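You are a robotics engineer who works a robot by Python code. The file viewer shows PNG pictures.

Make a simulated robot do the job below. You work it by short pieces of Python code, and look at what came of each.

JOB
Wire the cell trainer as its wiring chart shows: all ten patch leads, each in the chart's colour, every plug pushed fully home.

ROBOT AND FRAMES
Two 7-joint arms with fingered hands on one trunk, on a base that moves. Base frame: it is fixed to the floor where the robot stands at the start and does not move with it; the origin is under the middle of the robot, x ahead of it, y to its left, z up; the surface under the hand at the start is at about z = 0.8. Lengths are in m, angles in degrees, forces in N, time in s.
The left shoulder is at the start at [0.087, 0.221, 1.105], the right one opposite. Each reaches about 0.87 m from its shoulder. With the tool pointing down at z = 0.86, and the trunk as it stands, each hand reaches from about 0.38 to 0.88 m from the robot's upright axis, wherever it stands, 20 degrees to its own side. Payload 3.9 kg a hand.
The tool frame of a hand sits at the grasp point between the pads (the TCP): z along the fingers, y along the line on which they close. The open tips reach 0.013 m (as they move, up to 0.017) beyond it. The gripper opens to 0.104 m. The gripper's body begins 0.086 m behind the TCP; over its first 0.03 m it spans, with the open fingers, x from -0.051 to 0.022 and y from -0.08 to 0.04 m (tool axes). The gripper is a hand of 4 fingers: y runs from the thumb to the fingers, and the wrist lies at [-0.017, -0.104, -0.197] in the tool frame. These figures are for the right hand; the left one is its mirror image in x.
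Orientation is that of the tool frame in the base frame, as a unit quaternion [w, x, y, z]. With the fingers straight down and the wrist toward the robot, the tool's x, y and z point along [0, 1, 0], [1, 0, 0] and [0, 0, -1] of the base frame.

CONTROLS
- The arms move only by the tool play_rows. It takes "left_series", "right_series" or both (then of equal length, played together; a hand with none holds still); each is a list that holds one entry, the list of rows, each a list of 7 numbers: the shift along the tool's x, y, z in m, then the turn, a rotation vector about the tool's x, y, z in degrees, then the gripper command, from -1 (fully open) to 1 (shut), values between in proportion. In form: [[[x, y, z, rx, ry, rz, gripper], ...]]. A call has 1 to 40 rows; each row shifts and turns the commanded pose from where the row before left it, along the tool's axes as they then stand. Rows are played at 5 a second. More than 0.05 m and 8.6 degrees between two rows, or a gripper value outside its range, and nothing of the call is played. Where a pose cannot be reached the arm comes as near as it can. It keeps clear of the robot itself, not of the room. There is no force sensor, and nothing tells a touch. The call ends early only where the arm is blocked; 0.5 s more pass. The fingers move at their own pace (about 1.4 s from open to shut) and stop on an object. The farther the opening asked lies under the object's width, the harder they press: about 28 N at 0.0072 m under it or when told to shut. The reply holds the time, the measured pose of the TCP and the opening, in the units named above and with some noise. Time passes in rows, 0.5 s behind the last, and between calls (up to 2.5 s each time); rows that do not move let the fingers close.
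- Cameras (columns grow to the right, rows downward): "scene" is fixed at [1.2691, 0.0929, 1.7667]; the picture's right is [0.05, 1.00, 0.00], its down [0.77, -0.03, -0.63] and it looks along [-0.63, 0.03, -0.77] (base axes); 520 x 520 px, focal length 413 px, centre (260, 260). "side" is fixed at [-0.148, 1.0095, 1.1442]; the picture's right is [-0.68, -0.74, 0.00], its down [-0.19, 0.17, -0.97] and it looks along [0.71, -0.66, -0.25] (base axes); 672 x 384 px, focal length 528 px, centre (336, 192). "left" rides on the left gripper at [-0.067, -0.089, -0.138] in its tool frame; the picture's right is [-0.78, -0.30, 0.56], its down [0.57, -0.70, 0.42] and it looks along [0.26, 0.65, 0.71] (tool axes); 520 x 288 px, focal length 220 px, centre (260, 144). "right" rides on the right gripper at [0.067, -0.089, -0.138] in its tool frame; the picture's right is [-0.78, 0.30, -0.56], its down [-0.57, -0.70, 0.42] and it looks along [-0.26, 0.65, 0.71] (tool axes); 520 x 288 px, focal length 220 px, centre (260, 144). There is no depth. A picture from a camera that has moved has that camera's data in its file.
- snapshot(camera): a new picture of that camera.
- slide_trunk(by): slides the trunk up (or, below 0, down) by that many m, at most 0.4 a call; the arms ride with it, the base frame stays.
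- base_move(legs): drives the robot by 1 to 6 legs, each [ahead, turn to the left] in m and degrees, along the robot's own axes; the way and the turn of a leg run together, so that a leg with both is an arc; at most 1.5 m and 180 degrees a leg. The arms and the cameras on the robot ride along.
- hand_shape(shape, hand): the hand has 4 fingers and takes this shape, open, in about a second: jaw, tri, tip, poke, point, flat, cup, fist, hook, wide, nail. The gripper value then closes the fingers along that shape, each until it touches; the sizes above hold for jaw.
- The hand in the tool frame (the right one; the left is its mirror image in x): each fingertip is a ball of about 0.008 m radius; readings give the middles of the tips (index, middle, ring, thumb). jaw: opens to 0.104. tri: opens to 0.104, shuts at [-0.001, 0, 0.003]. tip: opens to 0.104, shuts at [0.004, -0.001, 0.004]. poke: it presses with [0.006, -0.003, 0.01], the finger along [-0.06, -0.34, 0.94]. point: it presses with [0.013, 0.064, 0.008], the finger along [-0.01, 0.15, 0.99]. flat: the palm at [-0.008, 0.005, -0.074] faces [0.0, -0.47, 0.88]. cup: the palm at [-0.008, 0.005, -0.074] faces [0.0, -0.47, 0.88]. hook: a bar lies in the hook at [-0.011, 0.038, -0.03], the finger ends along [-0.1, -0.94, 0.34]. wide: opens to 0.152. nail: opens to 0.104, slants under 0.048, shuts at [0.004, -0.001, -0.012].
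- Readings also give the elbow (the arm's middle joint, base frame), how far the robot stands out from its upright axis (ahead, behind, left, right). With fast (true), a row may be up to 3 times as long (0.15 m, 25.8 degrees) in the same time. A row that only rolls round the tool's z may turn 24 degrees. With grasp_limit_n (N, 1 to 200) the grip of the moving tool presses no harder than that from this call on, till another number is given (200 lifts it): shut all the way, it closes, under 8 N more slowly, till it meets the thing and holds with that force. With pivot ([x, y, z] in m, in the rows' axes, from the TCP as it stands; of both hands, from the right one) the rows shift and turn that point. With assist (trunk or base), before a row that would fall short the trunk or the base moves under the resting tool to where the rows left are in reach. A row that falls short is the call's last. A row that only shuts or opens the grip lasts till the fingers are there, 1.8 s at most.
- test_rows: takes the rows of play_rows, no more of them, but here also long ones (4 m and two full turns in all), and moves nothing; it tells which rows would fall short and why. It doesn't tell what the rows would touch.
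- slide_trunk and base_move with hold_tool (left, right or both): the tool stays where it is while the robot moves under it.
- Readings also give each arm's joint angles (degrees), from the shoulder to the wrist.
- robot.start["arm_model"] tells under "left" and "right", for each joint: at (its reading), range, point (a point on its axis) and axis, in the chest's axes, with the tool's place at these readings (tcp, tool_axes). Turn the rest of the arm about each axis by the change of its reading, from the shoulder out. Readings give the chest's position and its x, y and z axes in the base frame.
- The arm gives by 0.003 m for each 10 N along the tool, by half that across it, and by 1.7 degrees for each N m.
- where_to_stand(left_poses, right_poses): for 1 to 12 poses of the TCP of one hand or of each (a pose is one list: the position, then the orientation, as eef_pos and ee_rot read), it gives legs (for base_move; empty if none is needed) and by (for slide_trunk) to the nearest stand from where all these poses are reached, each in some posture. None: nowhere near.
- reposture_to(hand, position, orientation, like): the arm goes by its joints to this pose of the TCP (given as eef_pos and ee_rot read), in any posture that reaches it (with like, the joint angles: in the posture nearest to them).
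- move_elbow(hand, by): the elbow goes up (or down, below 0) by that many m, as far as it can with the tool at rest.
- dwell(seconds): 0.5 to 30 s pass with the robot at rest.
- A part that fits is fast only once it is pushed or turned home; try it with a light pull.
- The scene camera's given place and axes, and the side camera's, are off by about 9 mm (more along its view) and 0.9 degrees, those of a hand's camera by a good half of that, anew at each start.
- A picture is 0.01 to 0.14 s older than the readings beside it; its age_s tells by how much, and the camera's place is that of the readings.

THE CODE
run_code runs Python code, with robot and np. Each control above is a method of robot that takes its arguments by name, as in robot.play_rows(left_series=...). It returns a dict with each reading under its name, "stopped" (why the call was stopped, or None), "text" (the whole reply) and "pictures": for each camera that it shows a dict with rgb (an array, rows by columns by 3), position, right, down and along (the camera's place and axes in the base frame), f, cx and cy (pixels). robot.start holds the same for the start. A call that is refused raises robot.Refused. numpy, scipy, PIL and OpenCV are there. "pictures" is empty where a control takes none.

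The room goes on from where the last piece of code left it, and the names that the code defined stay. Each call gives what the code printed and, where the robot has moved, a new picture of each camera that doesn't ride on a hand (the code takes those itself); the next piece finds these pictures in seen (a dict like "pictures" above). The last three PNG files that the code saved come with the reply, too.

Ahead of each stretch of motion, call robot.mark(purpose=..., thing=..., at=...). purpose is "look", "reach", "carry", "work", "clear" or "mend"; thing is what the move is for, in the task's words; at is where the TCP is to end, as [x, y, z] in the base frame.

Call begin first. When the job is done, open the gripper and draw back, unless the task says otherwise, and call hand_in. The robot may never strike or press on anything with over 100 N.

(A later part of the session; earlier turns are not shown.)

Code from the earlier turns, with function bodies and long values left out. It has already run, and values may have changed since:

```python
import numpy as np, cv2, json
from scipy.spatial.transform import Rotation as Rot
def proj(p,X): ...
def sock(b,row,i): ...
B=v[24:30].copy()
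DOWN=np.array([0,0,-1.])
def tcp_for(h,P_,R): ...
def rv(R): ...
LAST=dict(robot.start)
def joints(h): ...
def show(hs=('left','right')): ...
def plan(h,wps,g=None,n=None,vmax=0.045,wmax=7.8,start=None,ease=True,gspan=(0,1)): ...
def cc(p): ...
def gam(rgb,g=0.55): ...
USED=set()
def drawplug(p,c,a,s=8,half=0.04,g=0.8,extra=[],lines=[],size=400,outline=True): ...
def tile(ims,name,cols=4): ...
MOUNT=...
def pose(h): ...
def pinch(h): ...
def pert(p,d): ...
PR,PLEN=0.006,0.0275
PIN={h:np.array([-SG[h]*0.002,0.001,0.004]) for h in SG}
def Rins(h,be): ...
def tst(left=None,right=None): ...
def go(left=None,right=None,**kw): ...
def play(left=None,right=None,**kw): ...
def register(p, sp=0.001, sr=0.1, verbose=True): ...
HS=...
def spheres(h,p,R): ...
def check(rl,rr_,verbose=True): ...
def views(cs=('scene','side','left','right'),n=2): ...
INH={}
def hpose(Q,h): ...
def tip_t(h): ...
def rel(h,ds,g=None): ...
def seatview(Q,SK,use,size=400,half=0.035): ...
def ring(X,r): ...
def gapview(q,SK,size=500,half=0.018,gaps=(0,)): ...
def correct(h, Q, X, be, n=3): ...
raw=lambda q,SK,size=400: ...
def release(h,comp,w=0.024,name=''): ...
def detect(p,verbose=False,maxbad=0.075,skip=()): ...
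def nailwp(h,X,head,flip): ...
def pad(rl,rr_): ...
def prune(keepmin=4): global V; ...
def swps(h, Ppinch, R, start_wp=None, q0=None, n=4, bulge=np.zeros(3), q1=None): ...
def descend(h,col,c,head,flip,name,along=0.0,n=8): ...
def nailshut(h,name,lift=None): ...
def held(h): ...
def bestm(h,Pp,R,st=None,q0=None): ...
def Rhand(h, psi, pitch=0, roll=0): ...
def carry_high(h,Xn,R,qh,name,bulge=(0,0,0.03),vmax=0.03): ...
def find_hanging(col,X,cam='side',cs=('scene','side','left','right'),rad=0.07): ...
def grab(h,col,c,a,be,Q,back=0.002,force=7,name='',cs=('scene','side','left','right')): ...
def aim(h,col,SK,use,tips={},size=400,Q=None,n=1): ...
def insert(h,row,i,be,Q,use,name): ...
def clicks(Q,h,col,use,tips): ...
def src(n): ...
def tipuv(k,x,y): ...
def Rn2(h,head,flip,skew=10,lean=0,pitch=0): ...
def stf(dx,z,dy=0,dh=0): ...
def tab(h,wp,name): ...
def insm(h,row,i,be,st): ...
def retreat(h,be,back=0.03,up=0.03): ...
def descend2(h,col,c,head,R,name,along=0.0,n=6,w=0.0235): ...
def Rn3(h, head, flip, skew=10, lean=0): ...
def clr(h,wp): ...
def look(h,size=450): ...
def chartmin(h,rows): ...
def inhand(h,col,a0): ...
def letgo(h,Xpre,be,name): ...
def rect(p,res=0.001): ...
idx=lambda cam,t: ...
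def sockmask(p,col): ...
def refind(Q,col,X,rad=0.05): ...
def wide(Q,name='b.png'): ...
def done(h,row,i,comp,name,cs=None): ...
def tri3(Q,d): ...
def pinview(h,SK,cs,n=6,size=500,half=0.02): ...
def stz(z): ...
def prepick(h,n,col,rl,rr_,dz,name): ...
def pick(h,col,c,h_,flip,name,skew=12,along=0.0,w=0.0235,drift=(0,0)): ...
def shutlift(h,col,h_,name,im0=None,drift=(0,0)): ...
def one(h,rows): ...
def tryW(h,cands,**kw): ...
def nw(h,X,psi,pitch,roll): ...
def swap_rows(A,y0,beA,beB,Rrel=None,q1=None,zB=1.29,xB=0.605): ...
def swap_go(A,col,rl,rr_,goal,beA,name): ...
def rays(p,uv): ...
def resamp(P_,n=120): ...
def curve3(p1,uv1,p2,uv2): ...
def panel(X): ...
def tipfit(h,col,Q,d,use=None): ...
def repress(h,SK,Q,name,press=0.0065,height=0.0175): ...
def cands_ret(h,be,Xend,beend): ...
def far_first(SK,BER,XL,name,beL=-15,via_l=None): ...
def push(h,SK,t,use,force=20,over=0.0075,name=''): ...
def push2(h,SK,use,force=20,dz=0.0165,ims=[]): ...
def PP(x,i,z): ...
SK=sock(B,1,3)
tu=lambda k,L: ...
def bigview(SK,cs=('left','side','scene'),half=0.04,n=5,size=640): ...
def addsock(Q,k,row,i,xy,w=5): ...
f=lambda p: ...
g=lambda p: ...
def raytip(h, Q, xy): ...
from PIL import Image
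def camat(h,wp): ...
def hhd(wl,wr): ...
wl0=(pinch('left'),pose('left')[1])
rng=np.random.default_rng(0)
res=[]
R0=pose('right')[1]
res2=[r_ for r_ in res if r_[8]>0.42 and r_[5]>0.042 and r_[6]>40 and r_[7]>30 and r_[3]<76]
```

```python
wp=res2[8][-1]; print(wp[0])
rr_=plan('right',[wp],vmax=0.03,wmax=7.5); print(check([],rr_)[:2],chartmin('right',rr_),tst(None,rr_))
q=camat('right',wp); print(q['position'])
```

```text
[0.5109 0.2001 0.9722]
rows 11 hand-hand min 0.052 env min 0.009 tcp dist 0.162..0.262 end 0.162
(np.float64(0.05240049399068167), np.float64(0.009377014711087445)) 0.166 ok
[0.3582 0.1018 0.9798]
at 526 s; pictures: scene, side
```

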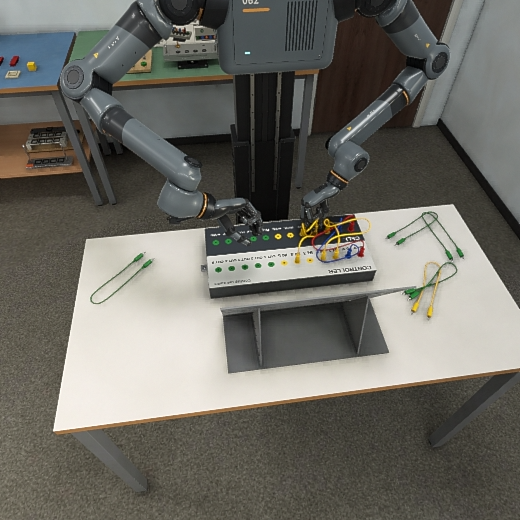

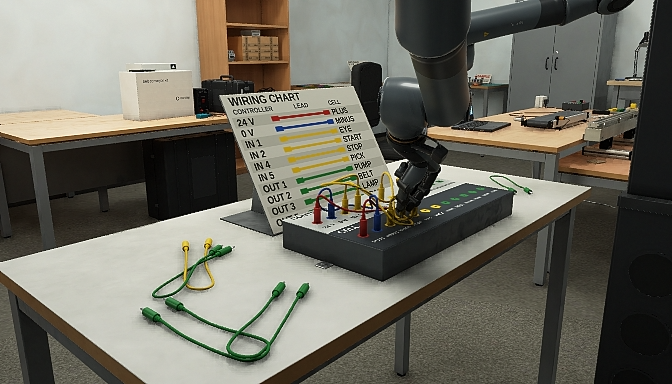

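```python
robot.mark(purpose='look',thing='pin of the yellow plug at STOP',at=tcp_for('right',*wp).tolist())
r=go(None,rr_); show()
Q=pinview('left',SK,('right','left','side'),n=4,size=600,half=0.022)
tp,R=hpose(Q,'left'); t=tp+R@tip_t('left'); print((t-SK)*1000,len(Q['right']['src']['socks']))
Image.fromarray(gam(Q['right']['rgb'],0.7)).resize((1560,864),Image.BICUBIC).save('b.png')
```

```text
t 528.4 stand [0.1453 0.1712 5.5778 1.4436]
left pinch [0.4211 0.3004 0.8813] a [-0.431  0.003 -0.902] n [ 0.899  0.08  -0.43 ] w 0.0036 q [ -9.  54. -64. 116.  11. -23. -32.]
right pinch [0.5096 0.2003 0.9728] a [-0.147  0.613 -0.776] n [ 0.983  0.004 -0.183] w 0.0239 q [ -22.   34.  -37.  116.  117.  -11. -133.]
[ 0.7468 -1.158  -3.6879] 1
at 528 s; pictures: scene, side, a.png, b.png
```

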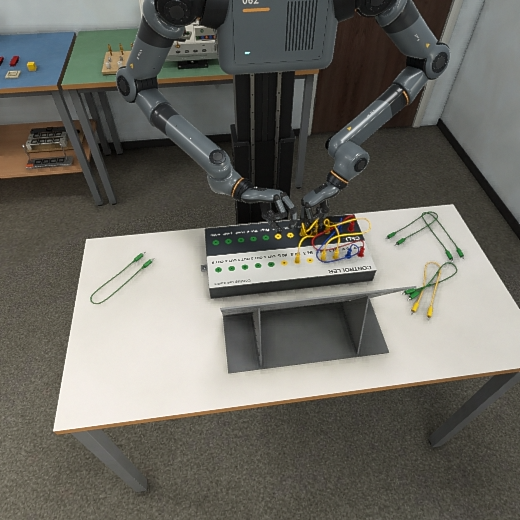

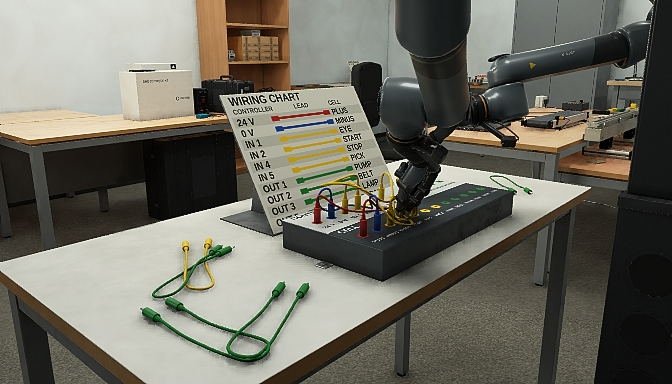

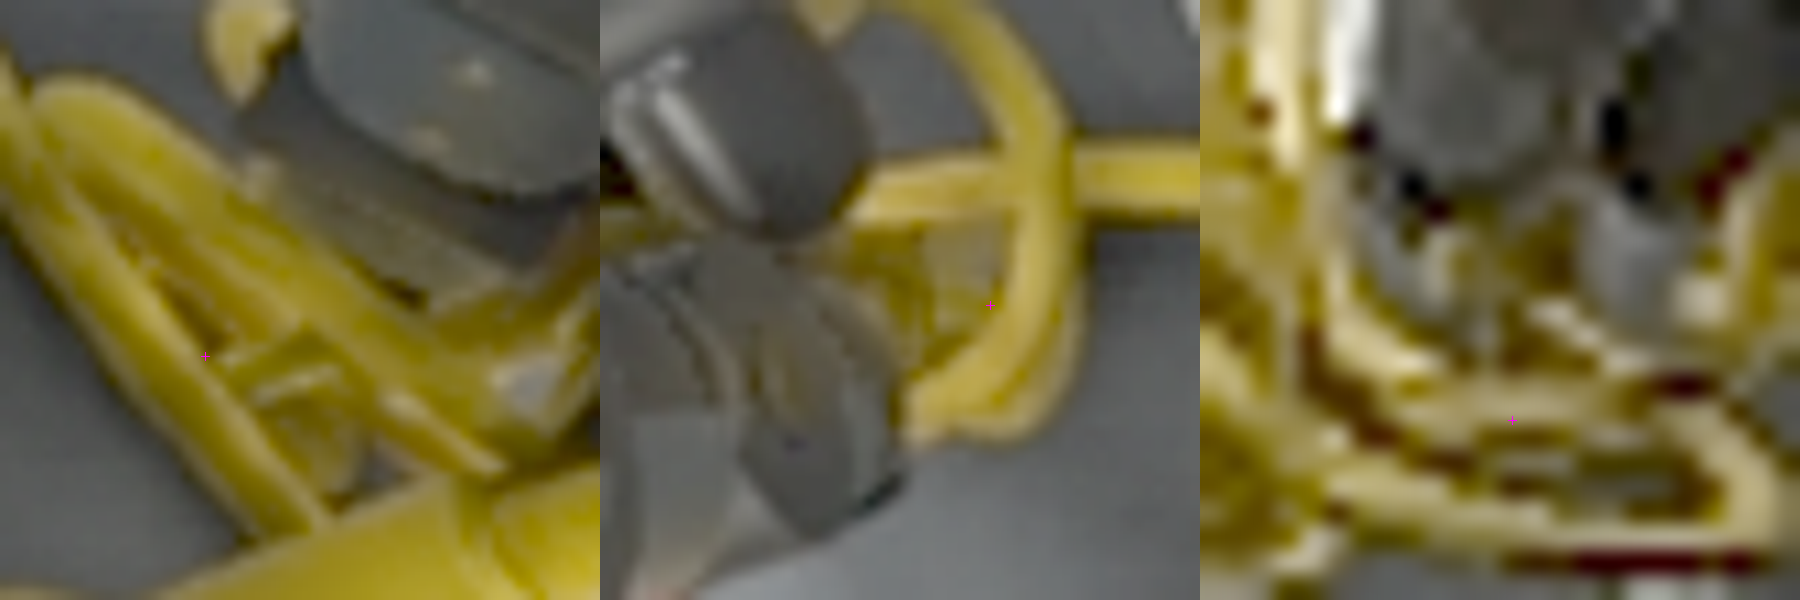

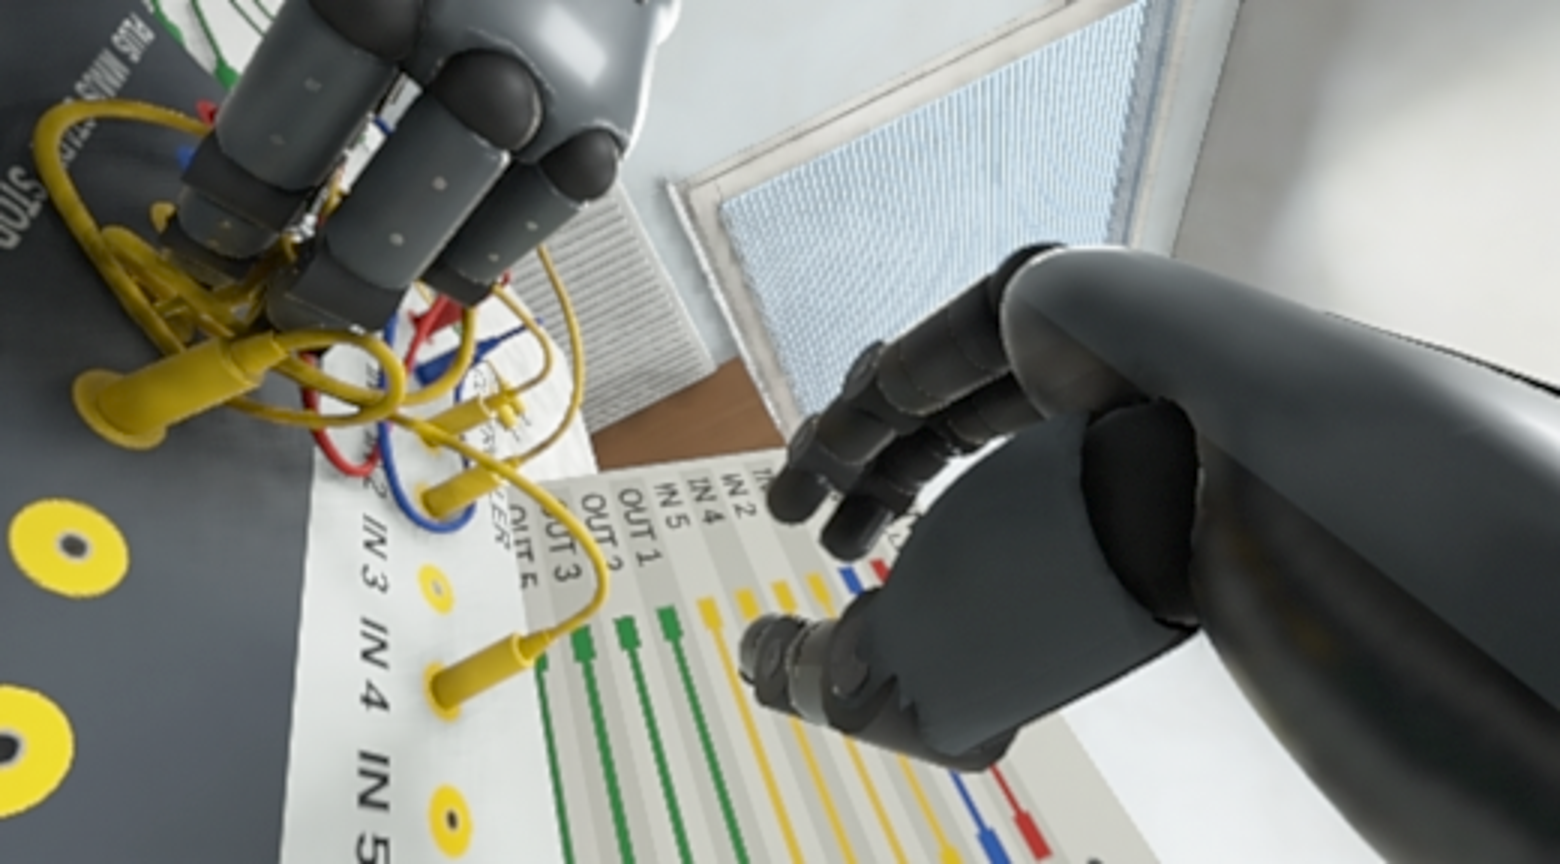

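```python
p=Q['right']['src']; detect(p,verbose=True,maxbad=0.11)
q=Q['right']
ims=[drawplug(q,sock(B,r_,i),DOWN,half=0.014,g=0.9,size=400,outline=False,lines=[ring(sock(B,r_,i),0.01),ring(sock(B,r_,i),0.002)]) for r_,i in ((1,5),(1,4),(0,4),(0,6))]
tile(ims,'b.png')
tile([drawplug(q,SK+[0,0,0.008],DOWN,half=0.02,g=g_,size=800,outline=False,lines=L) for g_,L in ((0.7,[]),(0.7,[ring(SK,0.01),ring(SK,0.002),[SK,SK+[0,0,0.03]]]))],'a.png'); print(drawplug.box,drawplug.s)
```

```text
0 4 [145.5 196.3] 9.3 0.022 7.8 [-1.6 -1.1] True
(34, 71, 84, 121) 16.0
at 528 s; pictures: b.png, a.png
```

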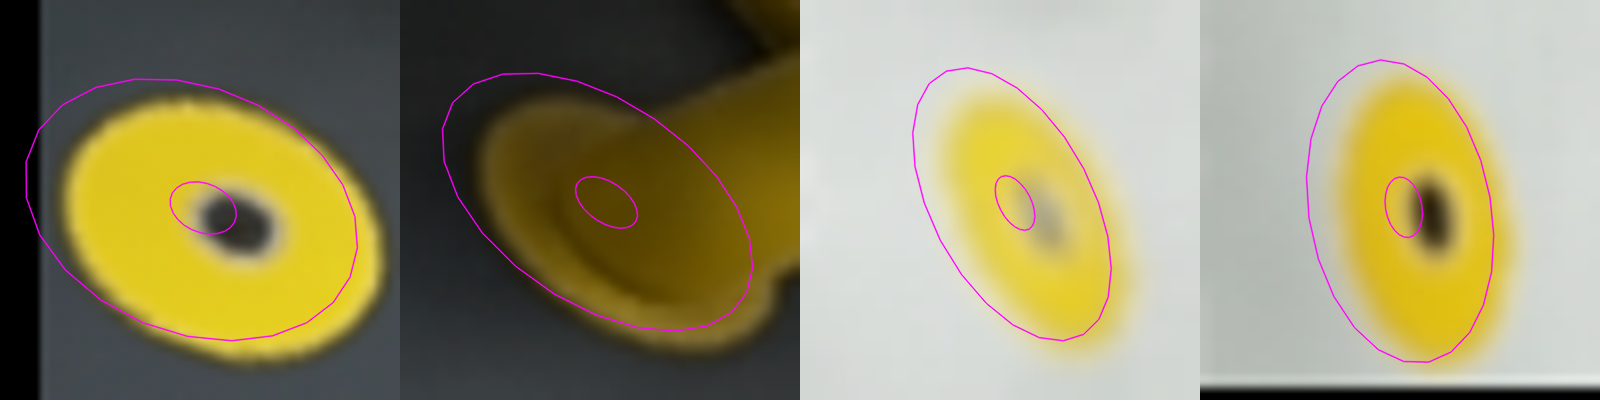

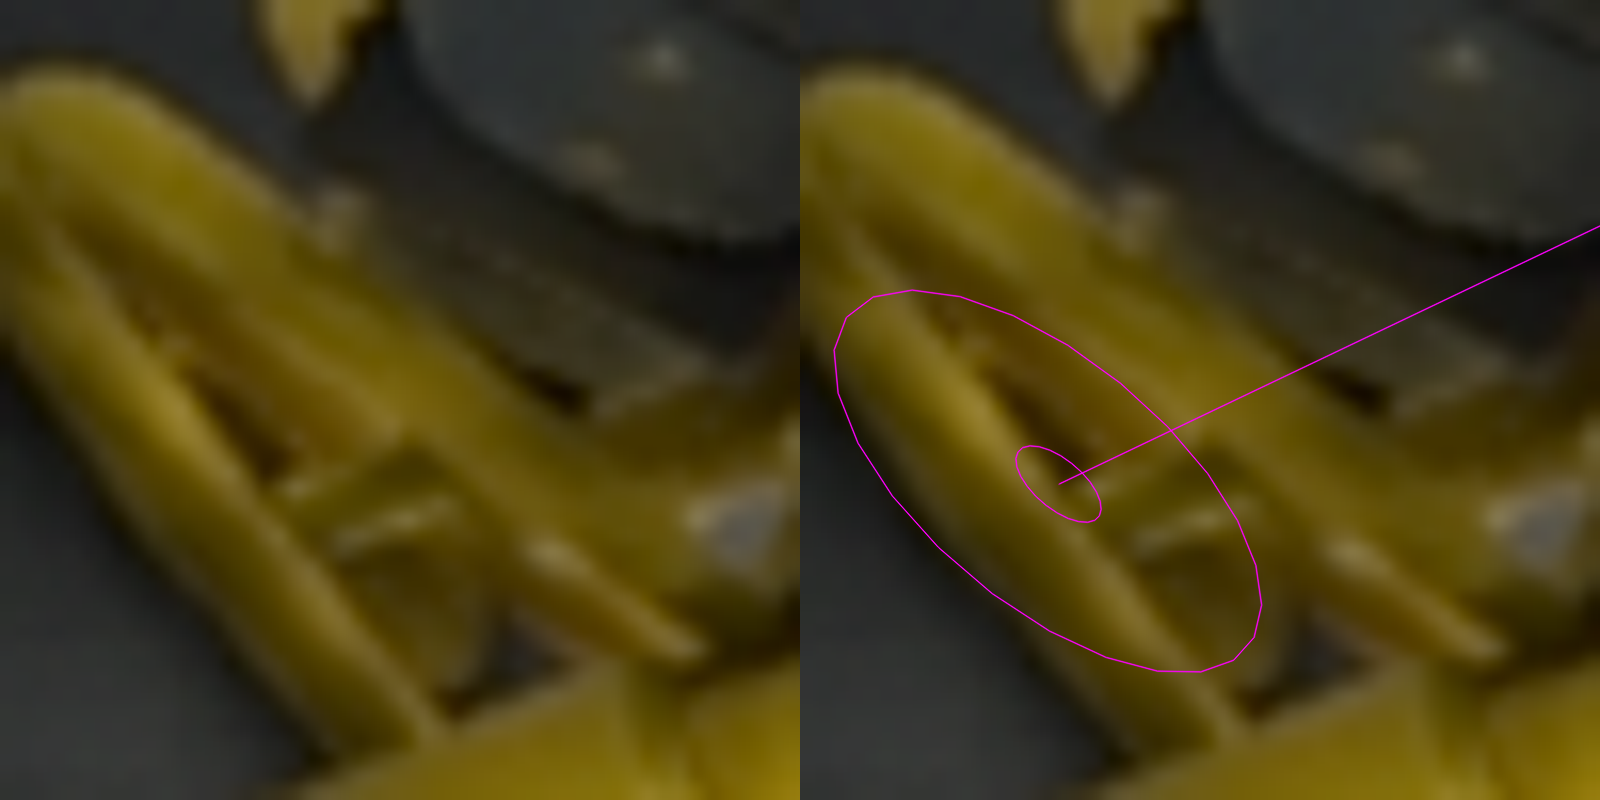

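```python
def marksocks(Q,k,items,half=0.014,size=400):
    # items: (row,i,(x,y) in a tile made with drawplug(half,size) about that socket)
    q=Q[k]; p=q['src']; out=[]
    for r_,i,xy in items:
        drawplug(q,sock(B,r_,i),DOWN,half=half,size=size,outline=False); out.append((r_,i,(np.array(xy)+0.5)/drawplug.s+drawplug.box[:2]))
    p['socks']=out; q=register(p,sp=0.002,sr=0.3); q['src']=p; Q[k]=q; return q
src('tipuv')
q=marksocks(Q,'right',[(1,5,(237,225)),(0,4,(243,218)),(0,6,(231,216))])
ims=[drawplug(q,sock(B,r_,i),DOWN,half=0.014,g=0.9,size=400,outline=False,lines=[ring(sock(B,r_,i),0.01),ring(sock(B,r_,i),0.002)]) for r_,i in ((1,5),(1,4),(0,4),(0,6))]
tile(ims,'b.png')
tp,R=hpose(Q,'left'); c,a=INH['left']; cw,aw=tp+R@c,R@a
tile([drawplug(q,SK+[0,0,0.008],DOWN,half=0.02,g=0.55,size=800,outline=False,lines=[ring(SK,0.01),ring(SK,0.002),[SK,SK+[0,0,0.03]],ring(SK+[0,0,0.014],0.006)]),drawplug(q,cw,aw,half=0.03,g=0.55,size=800)],'a.png'); print(drawplug.box,drawplug.s)
```

```text
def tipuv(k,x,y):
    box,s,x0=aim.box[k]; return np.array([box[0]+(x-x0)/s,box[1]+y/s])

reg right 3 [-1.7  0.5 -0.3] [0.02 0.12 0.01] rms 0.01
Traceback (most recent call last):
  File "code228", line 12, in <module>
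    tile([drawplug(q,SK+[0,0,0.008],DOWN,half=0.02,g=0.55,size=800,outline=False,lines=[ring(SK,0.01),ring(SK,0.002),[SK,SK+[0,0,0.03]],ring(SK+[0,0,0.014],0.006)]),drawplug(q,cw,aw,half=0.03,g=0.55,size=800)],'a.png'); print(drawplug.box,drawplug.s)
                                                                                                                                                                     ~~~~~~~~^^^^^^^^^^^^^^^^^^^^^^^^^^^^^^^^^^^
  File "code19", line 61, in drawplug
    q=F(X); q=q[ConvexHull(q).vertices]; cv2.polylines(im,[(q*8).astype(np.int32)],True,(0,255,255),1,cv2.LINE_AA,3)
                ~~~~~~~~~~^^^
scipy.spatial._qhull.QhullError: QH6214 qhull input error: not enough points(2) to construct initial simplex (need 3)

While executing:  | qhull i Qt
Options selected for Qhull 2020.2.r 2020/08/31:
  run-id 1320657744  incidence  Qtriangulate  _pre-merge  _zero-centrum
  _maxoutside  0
at 528 s; pictures: b.png
```

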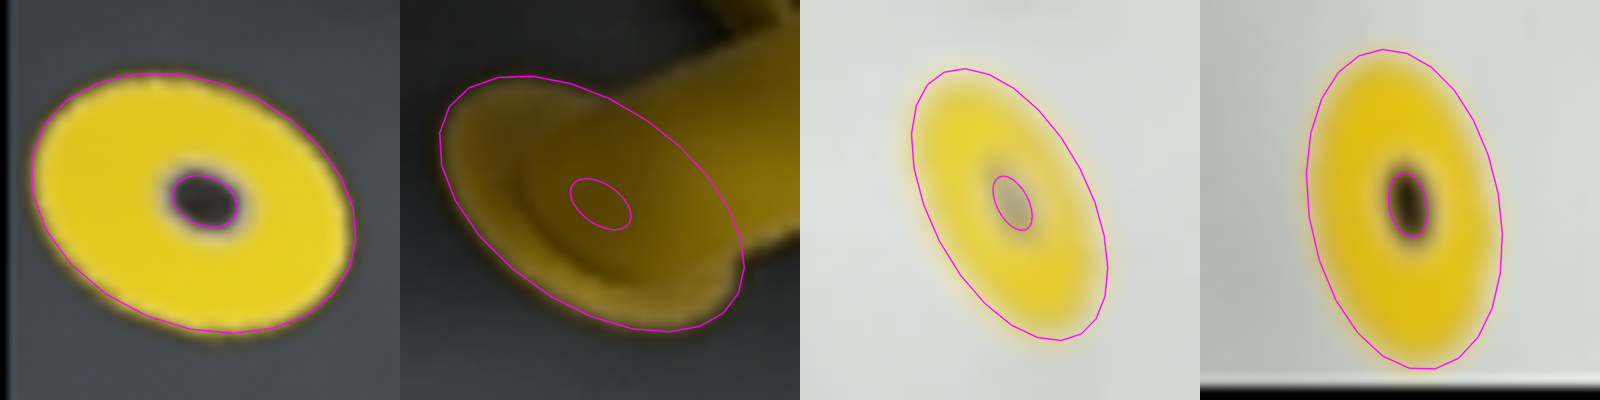

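```python
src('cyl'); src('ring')
import types
fn={k:v for k,v in globals().items() if isinstance(v,types.FunctionType)}
def names(co):
    s=set(co.co_names)
    for c_ in co.co_consts:
        if isinstance(c_,types.CodeType): s|=names(c_)
    return s
for g_ in ['az','el','dist','cp','uv','X','res','R0','P0','rng','it','ang','zmin','hh','be','x','y','z','d','q','wp','p','n','r_','res2','cw','aw','c','a','t','tp','R','k','ims','fn']:
    u_=[k for k,v in fn.items() if g_ in names(v.__code__)]
    if u_: print(g_,u_)
```

```text
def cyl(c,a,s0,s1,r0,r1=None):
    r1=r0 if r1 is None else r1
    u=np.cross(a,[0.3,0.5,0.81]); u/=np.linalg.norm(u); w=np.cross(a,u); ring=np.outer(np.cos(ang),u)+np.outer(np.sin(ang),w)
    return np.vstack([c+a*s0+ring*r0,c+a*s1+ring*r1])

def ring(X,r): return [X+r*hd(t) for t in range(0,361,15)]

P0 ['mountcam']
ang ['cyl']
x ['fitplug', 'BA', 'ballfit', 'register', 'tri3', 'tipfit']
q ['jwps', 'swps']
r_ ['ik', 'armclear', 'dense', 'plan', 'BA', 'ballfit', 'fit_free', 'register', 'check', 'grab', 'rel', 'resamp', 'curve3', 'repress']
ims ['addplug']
at 528 s; pictures: none, as the robot has not moved
```

```python
ang=np.linspace(0,2*np.pi,16,endpoint=False)
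print([k for k,v in fn.items() if 'mountcam' in names(v.__code__)])
GL=sorted({g_ for v in fn.values() for g_ in names(v.__code__) if g_ in globals() and g_ not in fn and v.__code__.co_filename.startswith('code')}); print(GL)
q=Q['right']
tile([drawplug(q,SK+[0,0,0.008],DOWN,half=0.02,g=0.55,size=800,outline=False,lines=[ring(SK,0.01),ring(SK,0.002),[SK,SK+[0,0,0.03]],ring(SK+[0,0,0.014],0.006)]),drawplug(q,cw,aw,half=0.03,g=0.55,size=800)],'a.png'); print(drawplug.box,drawplug.s)
```

```text
['BA']
['ALPHA', 'ARM', 'B', 'CH0', 'CHh', 'CHn', 'CHu', 'CHv', 'COLS', 'CROW', 'ConvexHull', 'DC', 'DOWN', 'FREE', 'GR', 'HD', 'HS', 'INH', 'Image', 'LAST', 'LOG', 'MOUNT', 'NAIL', 'OTHER', 'P0', 'PIN', 'PINL', 'PL', 'PLEN', 'PR', 'PchipInterpolator', 'Rot', 'SG', 'SK', 'SRL', 'SRR', 'Slerp', 'T', 'TIPS', 'UP', 'USED', 'V', 'Z0', 'ZN', 'ZP', '_pc', 'ang', 'box', 'box2', 'c_', 'cams', 'cv2', 'gr', 'gx', 'gy', 'i', 'ims', 'inspect', 'ndi', 'np', 'q', 'r_', 'robot', 's', 'st0', 'x']
(44, 52, 120, 128) 10.526315789473685
at 528 s; pictures: a.png
```

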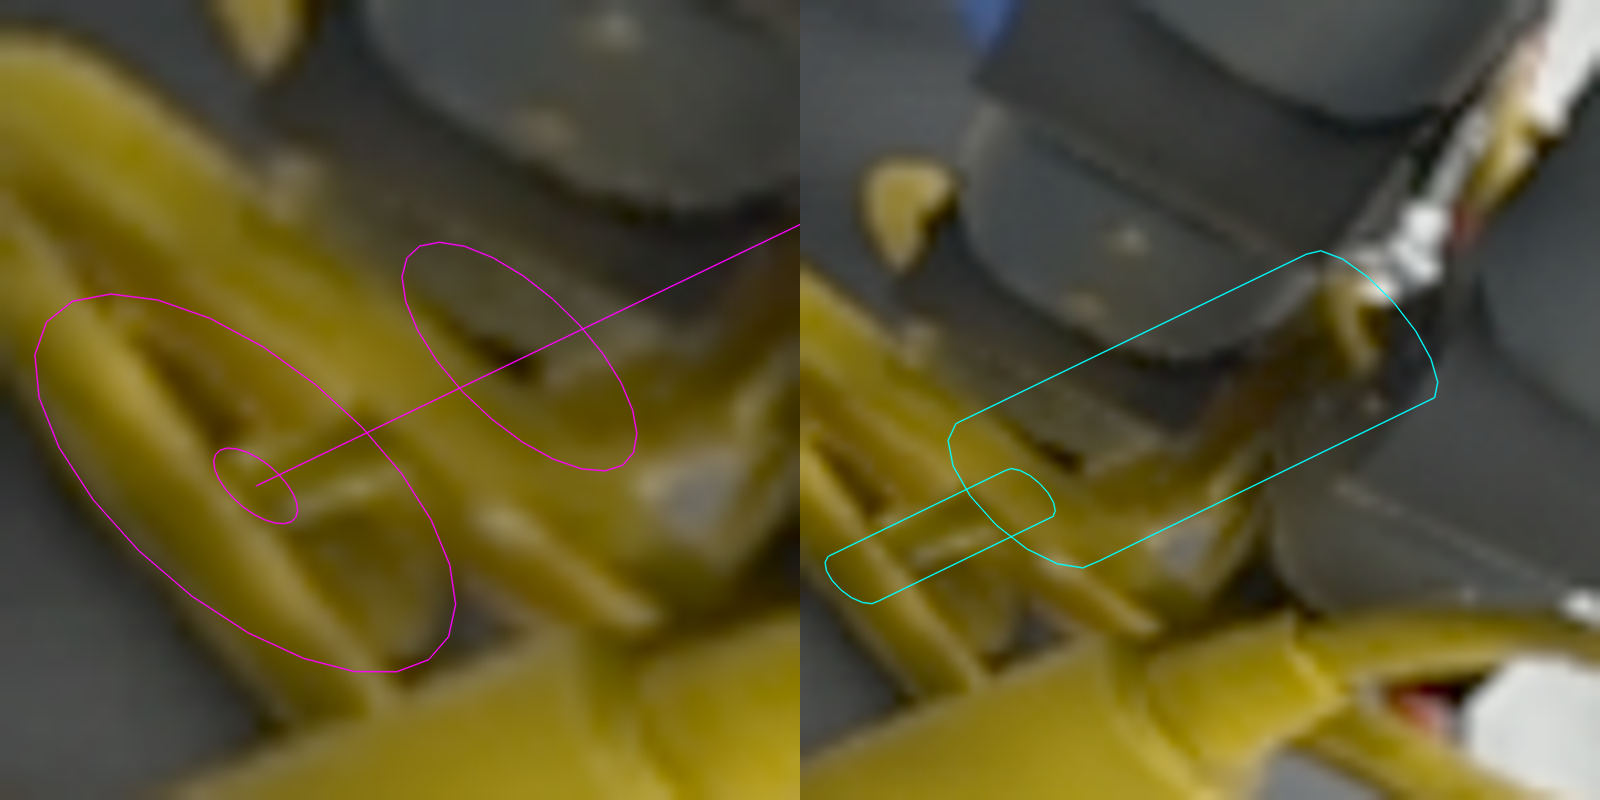

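```python
def both2(h='left',size=600,half=0.024,cs=('right','left')):
    Q=views(cs,n=3)
    if 'right' in cs and DREG is not None:
        p=Q['right']['src']; p['d']=DREG; q=pert(cc(p),DREG); q['src']=p; Q['right']=q
    tile([drawplug(Q[k],SK+[0,0,0.008],DOWN,half=half,g=0.5,size=size,outline=False,lines=L) for L in ([],[ring(SK,0.01),ring(SK,0.006)]) for k in cs],'a.png',2); return Q
DREG=Q['right']['src']['d'].copy()
robot.mark(purpose='work',thing='yellow plug into STOP',at=(pose('left')[0]+[0,0,-0.012]).tolist())
z1=pose('left')[0]
r=play(left=rel('left',[[0,0,0]]*2+[[-0.0002,0.0003,-0.002]]*3),grasp_limit_n=20); print(np.array(r['left_fingertips'])[[0,1,3]].tolist(),(pose('left')[0]-z1)*1000)
Q=both2()
```

```text
[[-0.0066, 0.0034, 0.0027], [0.0112, 0.009, 0.0054], [-0.0012, -0.0094, 0.0025]] [-0.319   0.1414 -3.8388]
at 530 s; pictures: scene, side, a.png
```

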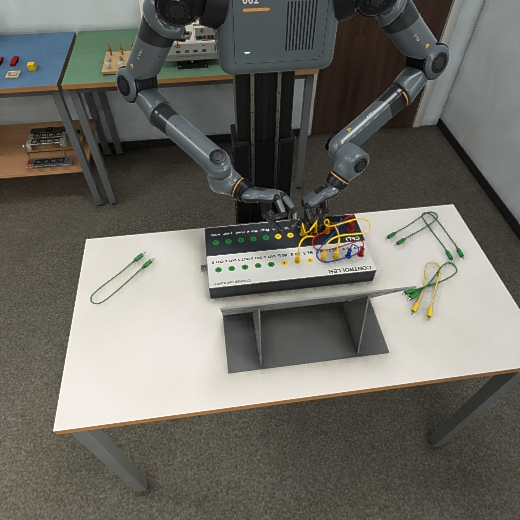

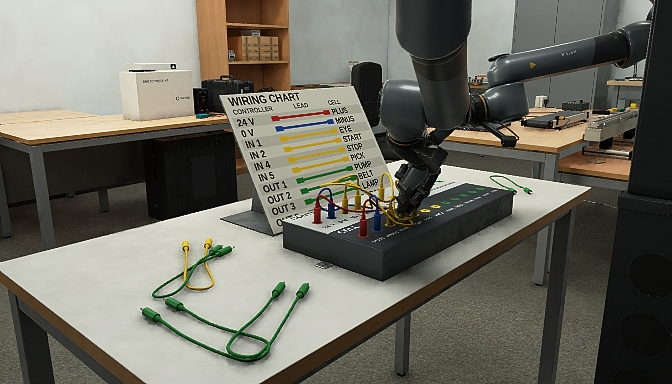

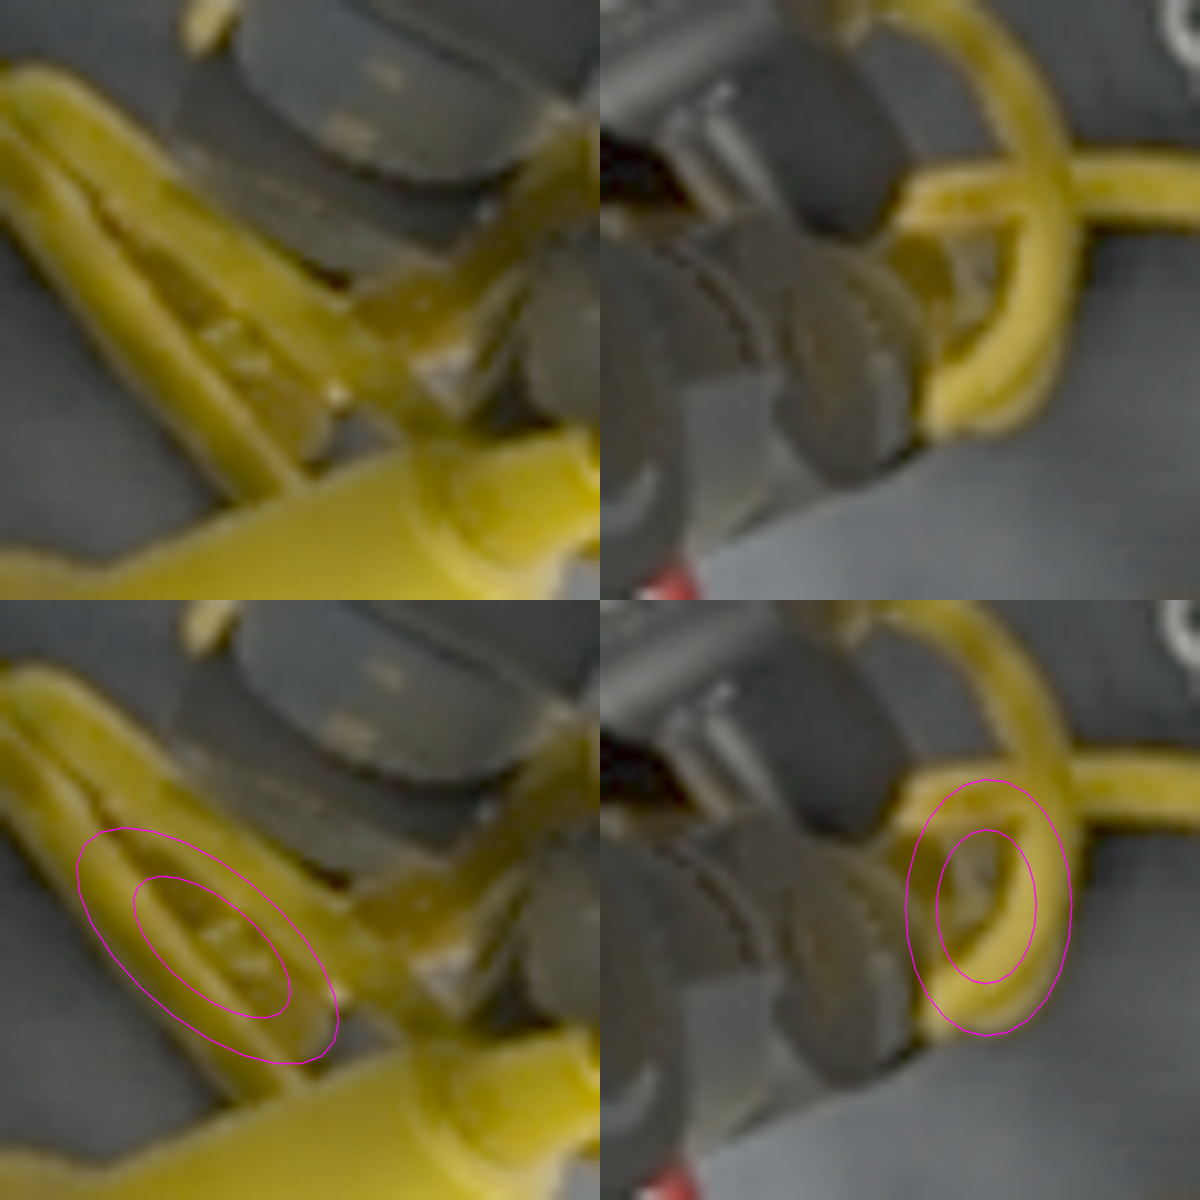

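```python
tp,R=hpose(Q,'left'); print('tips rel SK',(((tp+np.array(LAST['left_fingertips'])@R.T)-SK)*1000).round(1)); print((tp+R@tip_t('left')-SK)*1000)
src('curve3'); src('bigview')
c,a=INH['left']; cw,aw=tp+R@c,R@a
tile([drawplug(Q[k],cw,aw,half=0.045,g=0.5,size=800,outline=o) for o in (False,True) for k in ('right','left')],'a.png',2)
```

```text
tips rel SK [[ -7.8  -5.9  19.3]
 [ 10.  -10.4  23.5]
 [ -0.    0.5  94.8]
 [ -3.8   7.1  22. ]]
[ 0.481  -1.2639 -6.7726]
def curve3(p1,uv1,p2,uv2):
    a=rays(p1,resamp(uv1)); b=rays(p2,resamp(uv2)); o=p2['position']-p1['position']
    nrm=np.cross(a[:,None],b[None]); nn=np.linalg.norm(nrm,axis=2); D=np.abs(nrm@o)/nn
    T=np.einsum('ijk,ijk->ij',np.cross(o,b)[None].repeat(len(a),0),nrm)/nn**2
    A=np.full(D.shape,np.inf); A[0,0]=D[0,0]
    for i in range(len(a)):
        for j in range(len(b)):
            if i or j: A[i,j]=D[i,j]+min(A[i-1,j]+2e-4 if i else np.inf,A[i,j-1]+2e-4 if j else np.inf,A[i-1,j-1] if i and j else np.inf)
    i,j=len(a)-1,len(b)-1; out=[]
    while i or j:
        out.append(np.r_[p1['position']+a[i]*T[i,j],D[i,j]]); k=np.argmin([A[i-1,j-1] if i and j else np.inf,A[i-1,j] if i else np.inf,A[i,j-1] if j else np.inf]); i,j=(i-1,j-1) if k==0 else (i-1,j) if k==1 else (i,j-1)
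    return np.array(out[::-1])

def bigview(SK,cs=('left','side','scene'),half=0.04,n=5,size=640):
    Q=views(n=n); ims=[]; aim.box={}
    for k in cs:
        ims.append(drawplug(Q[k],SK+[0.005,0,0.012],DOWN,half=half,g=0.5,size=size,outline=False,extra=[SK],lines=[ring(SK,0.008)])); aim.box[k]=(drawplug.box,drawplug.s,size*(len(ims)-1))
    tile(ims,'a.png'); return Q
at 530 s; pictures: a.png
```

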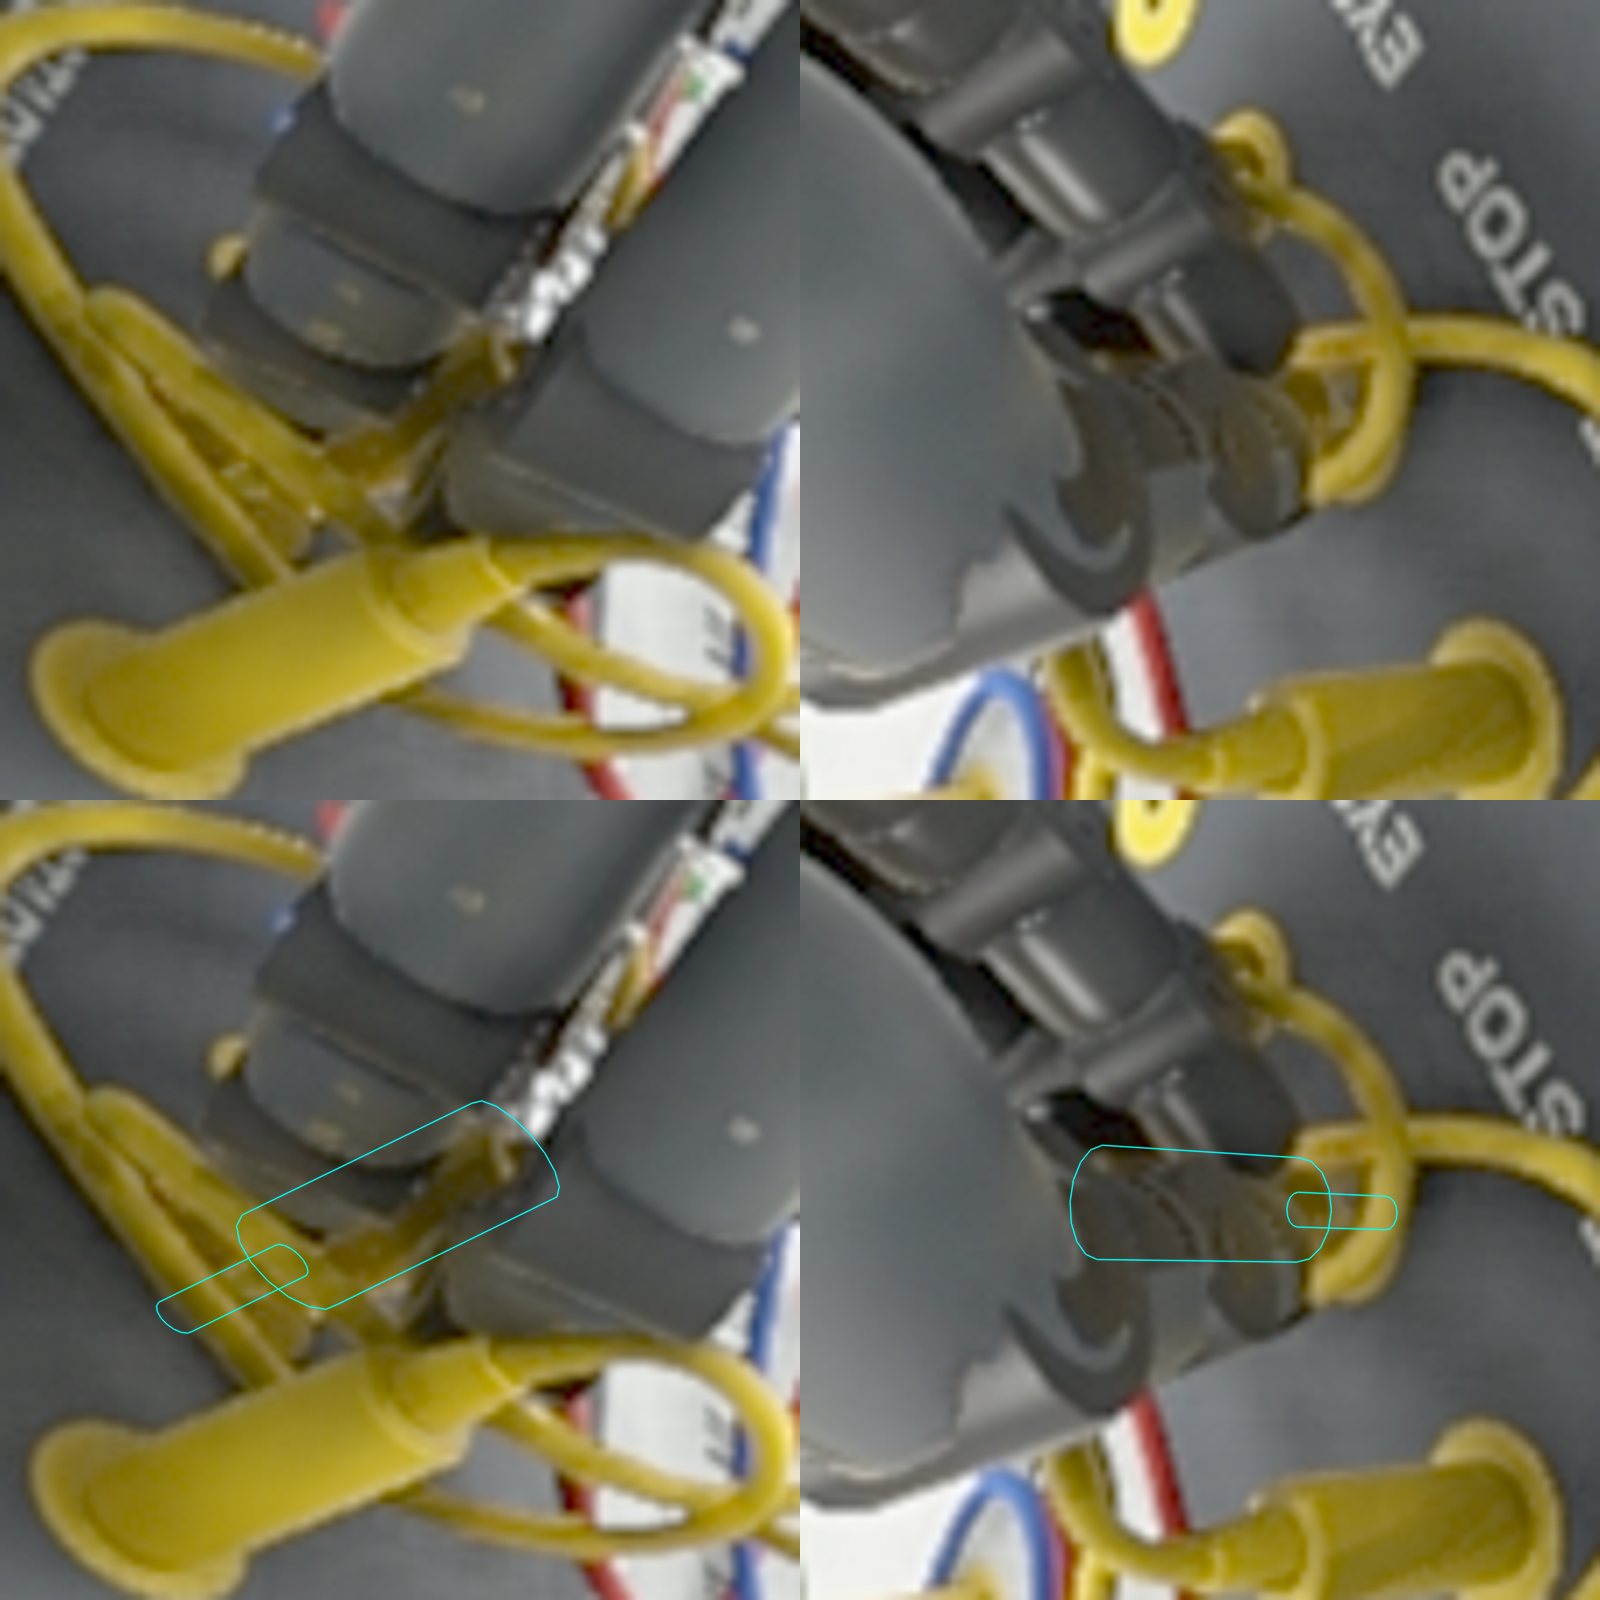

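```python
z2=pose('left')[0]
r=play(left=rel('left',[[0,0,-0.0105/4]]*4)); print(np.array(r['left_fingertips'])[[0,1,3]].tolist(),(pose('left')[0]-z2)*1000)
Q=both2(); tp,R=hpose(Q,'left'); print((tp+R@tip_t('left')-SK)*1000)
```

```text
[[-0.0066, 0.0034, 0.0027], [0.0112, 0.0071, 0.004], [-0.0012, -0.0107, 0.0023]] [-1.4143  1.2689 -6.5694]
[ -0.9201  -0.4201 -13.9751]
at 531 s; pictures: scene, side, a.png
```

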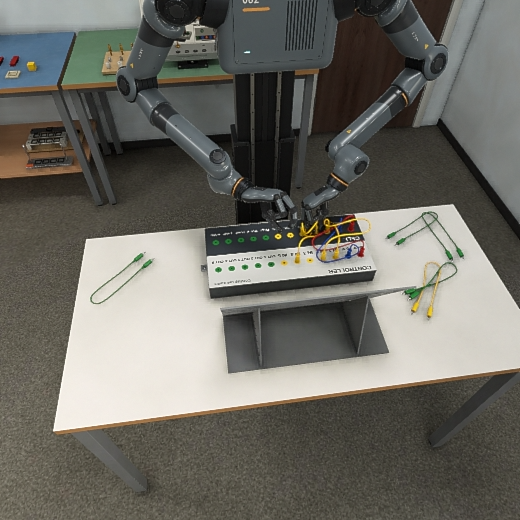

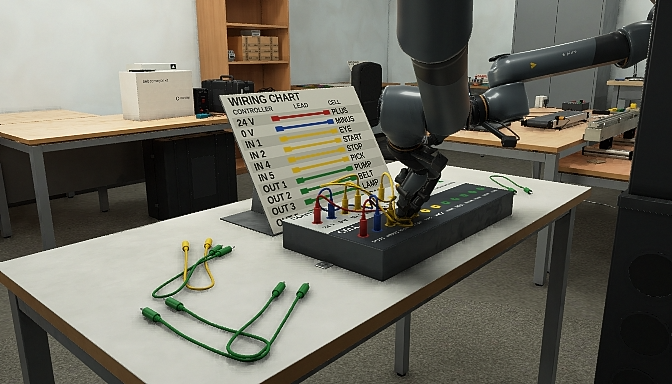

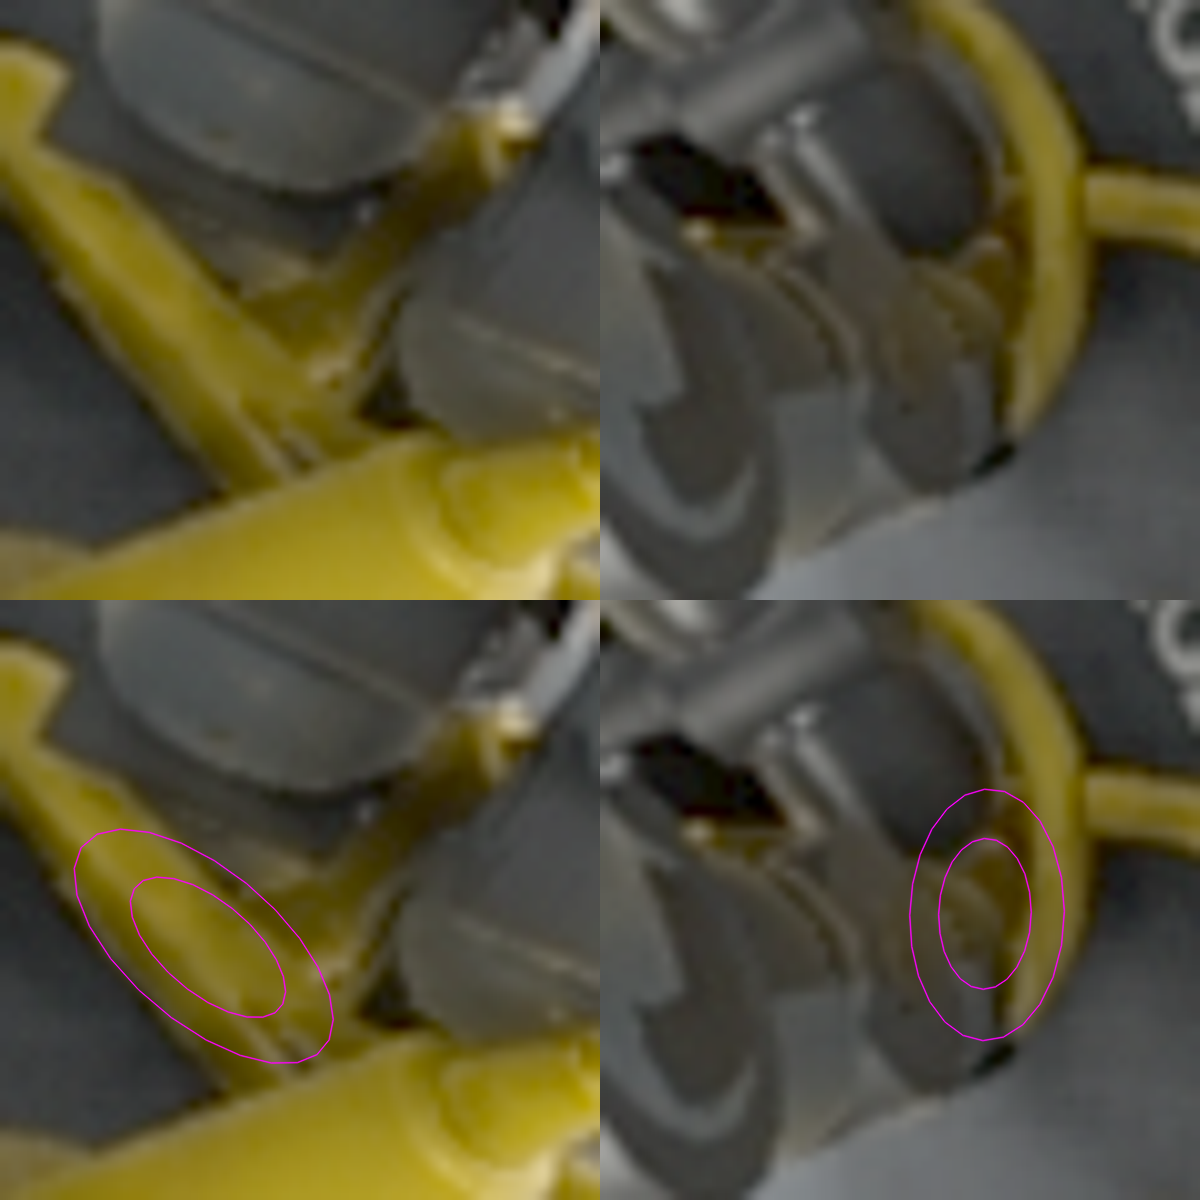

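```python
release('left',0.0072,name='yellow plug in STOP'); USED.add((1,3))
Q=both2(half=0.035,size=700)
cw=SK+[0,0,PLEN/2]
tile([drawplug(Q[k],cw,DOWN,half=0.035,g=0.5,size=700,outline=o) for o in (False,True) for k in ('right','left')],'a.png',2)
```

```text
rose [-0.6  5.1  0.4] 0.0242
at 532 s; pictures: scene, side, a.png
```

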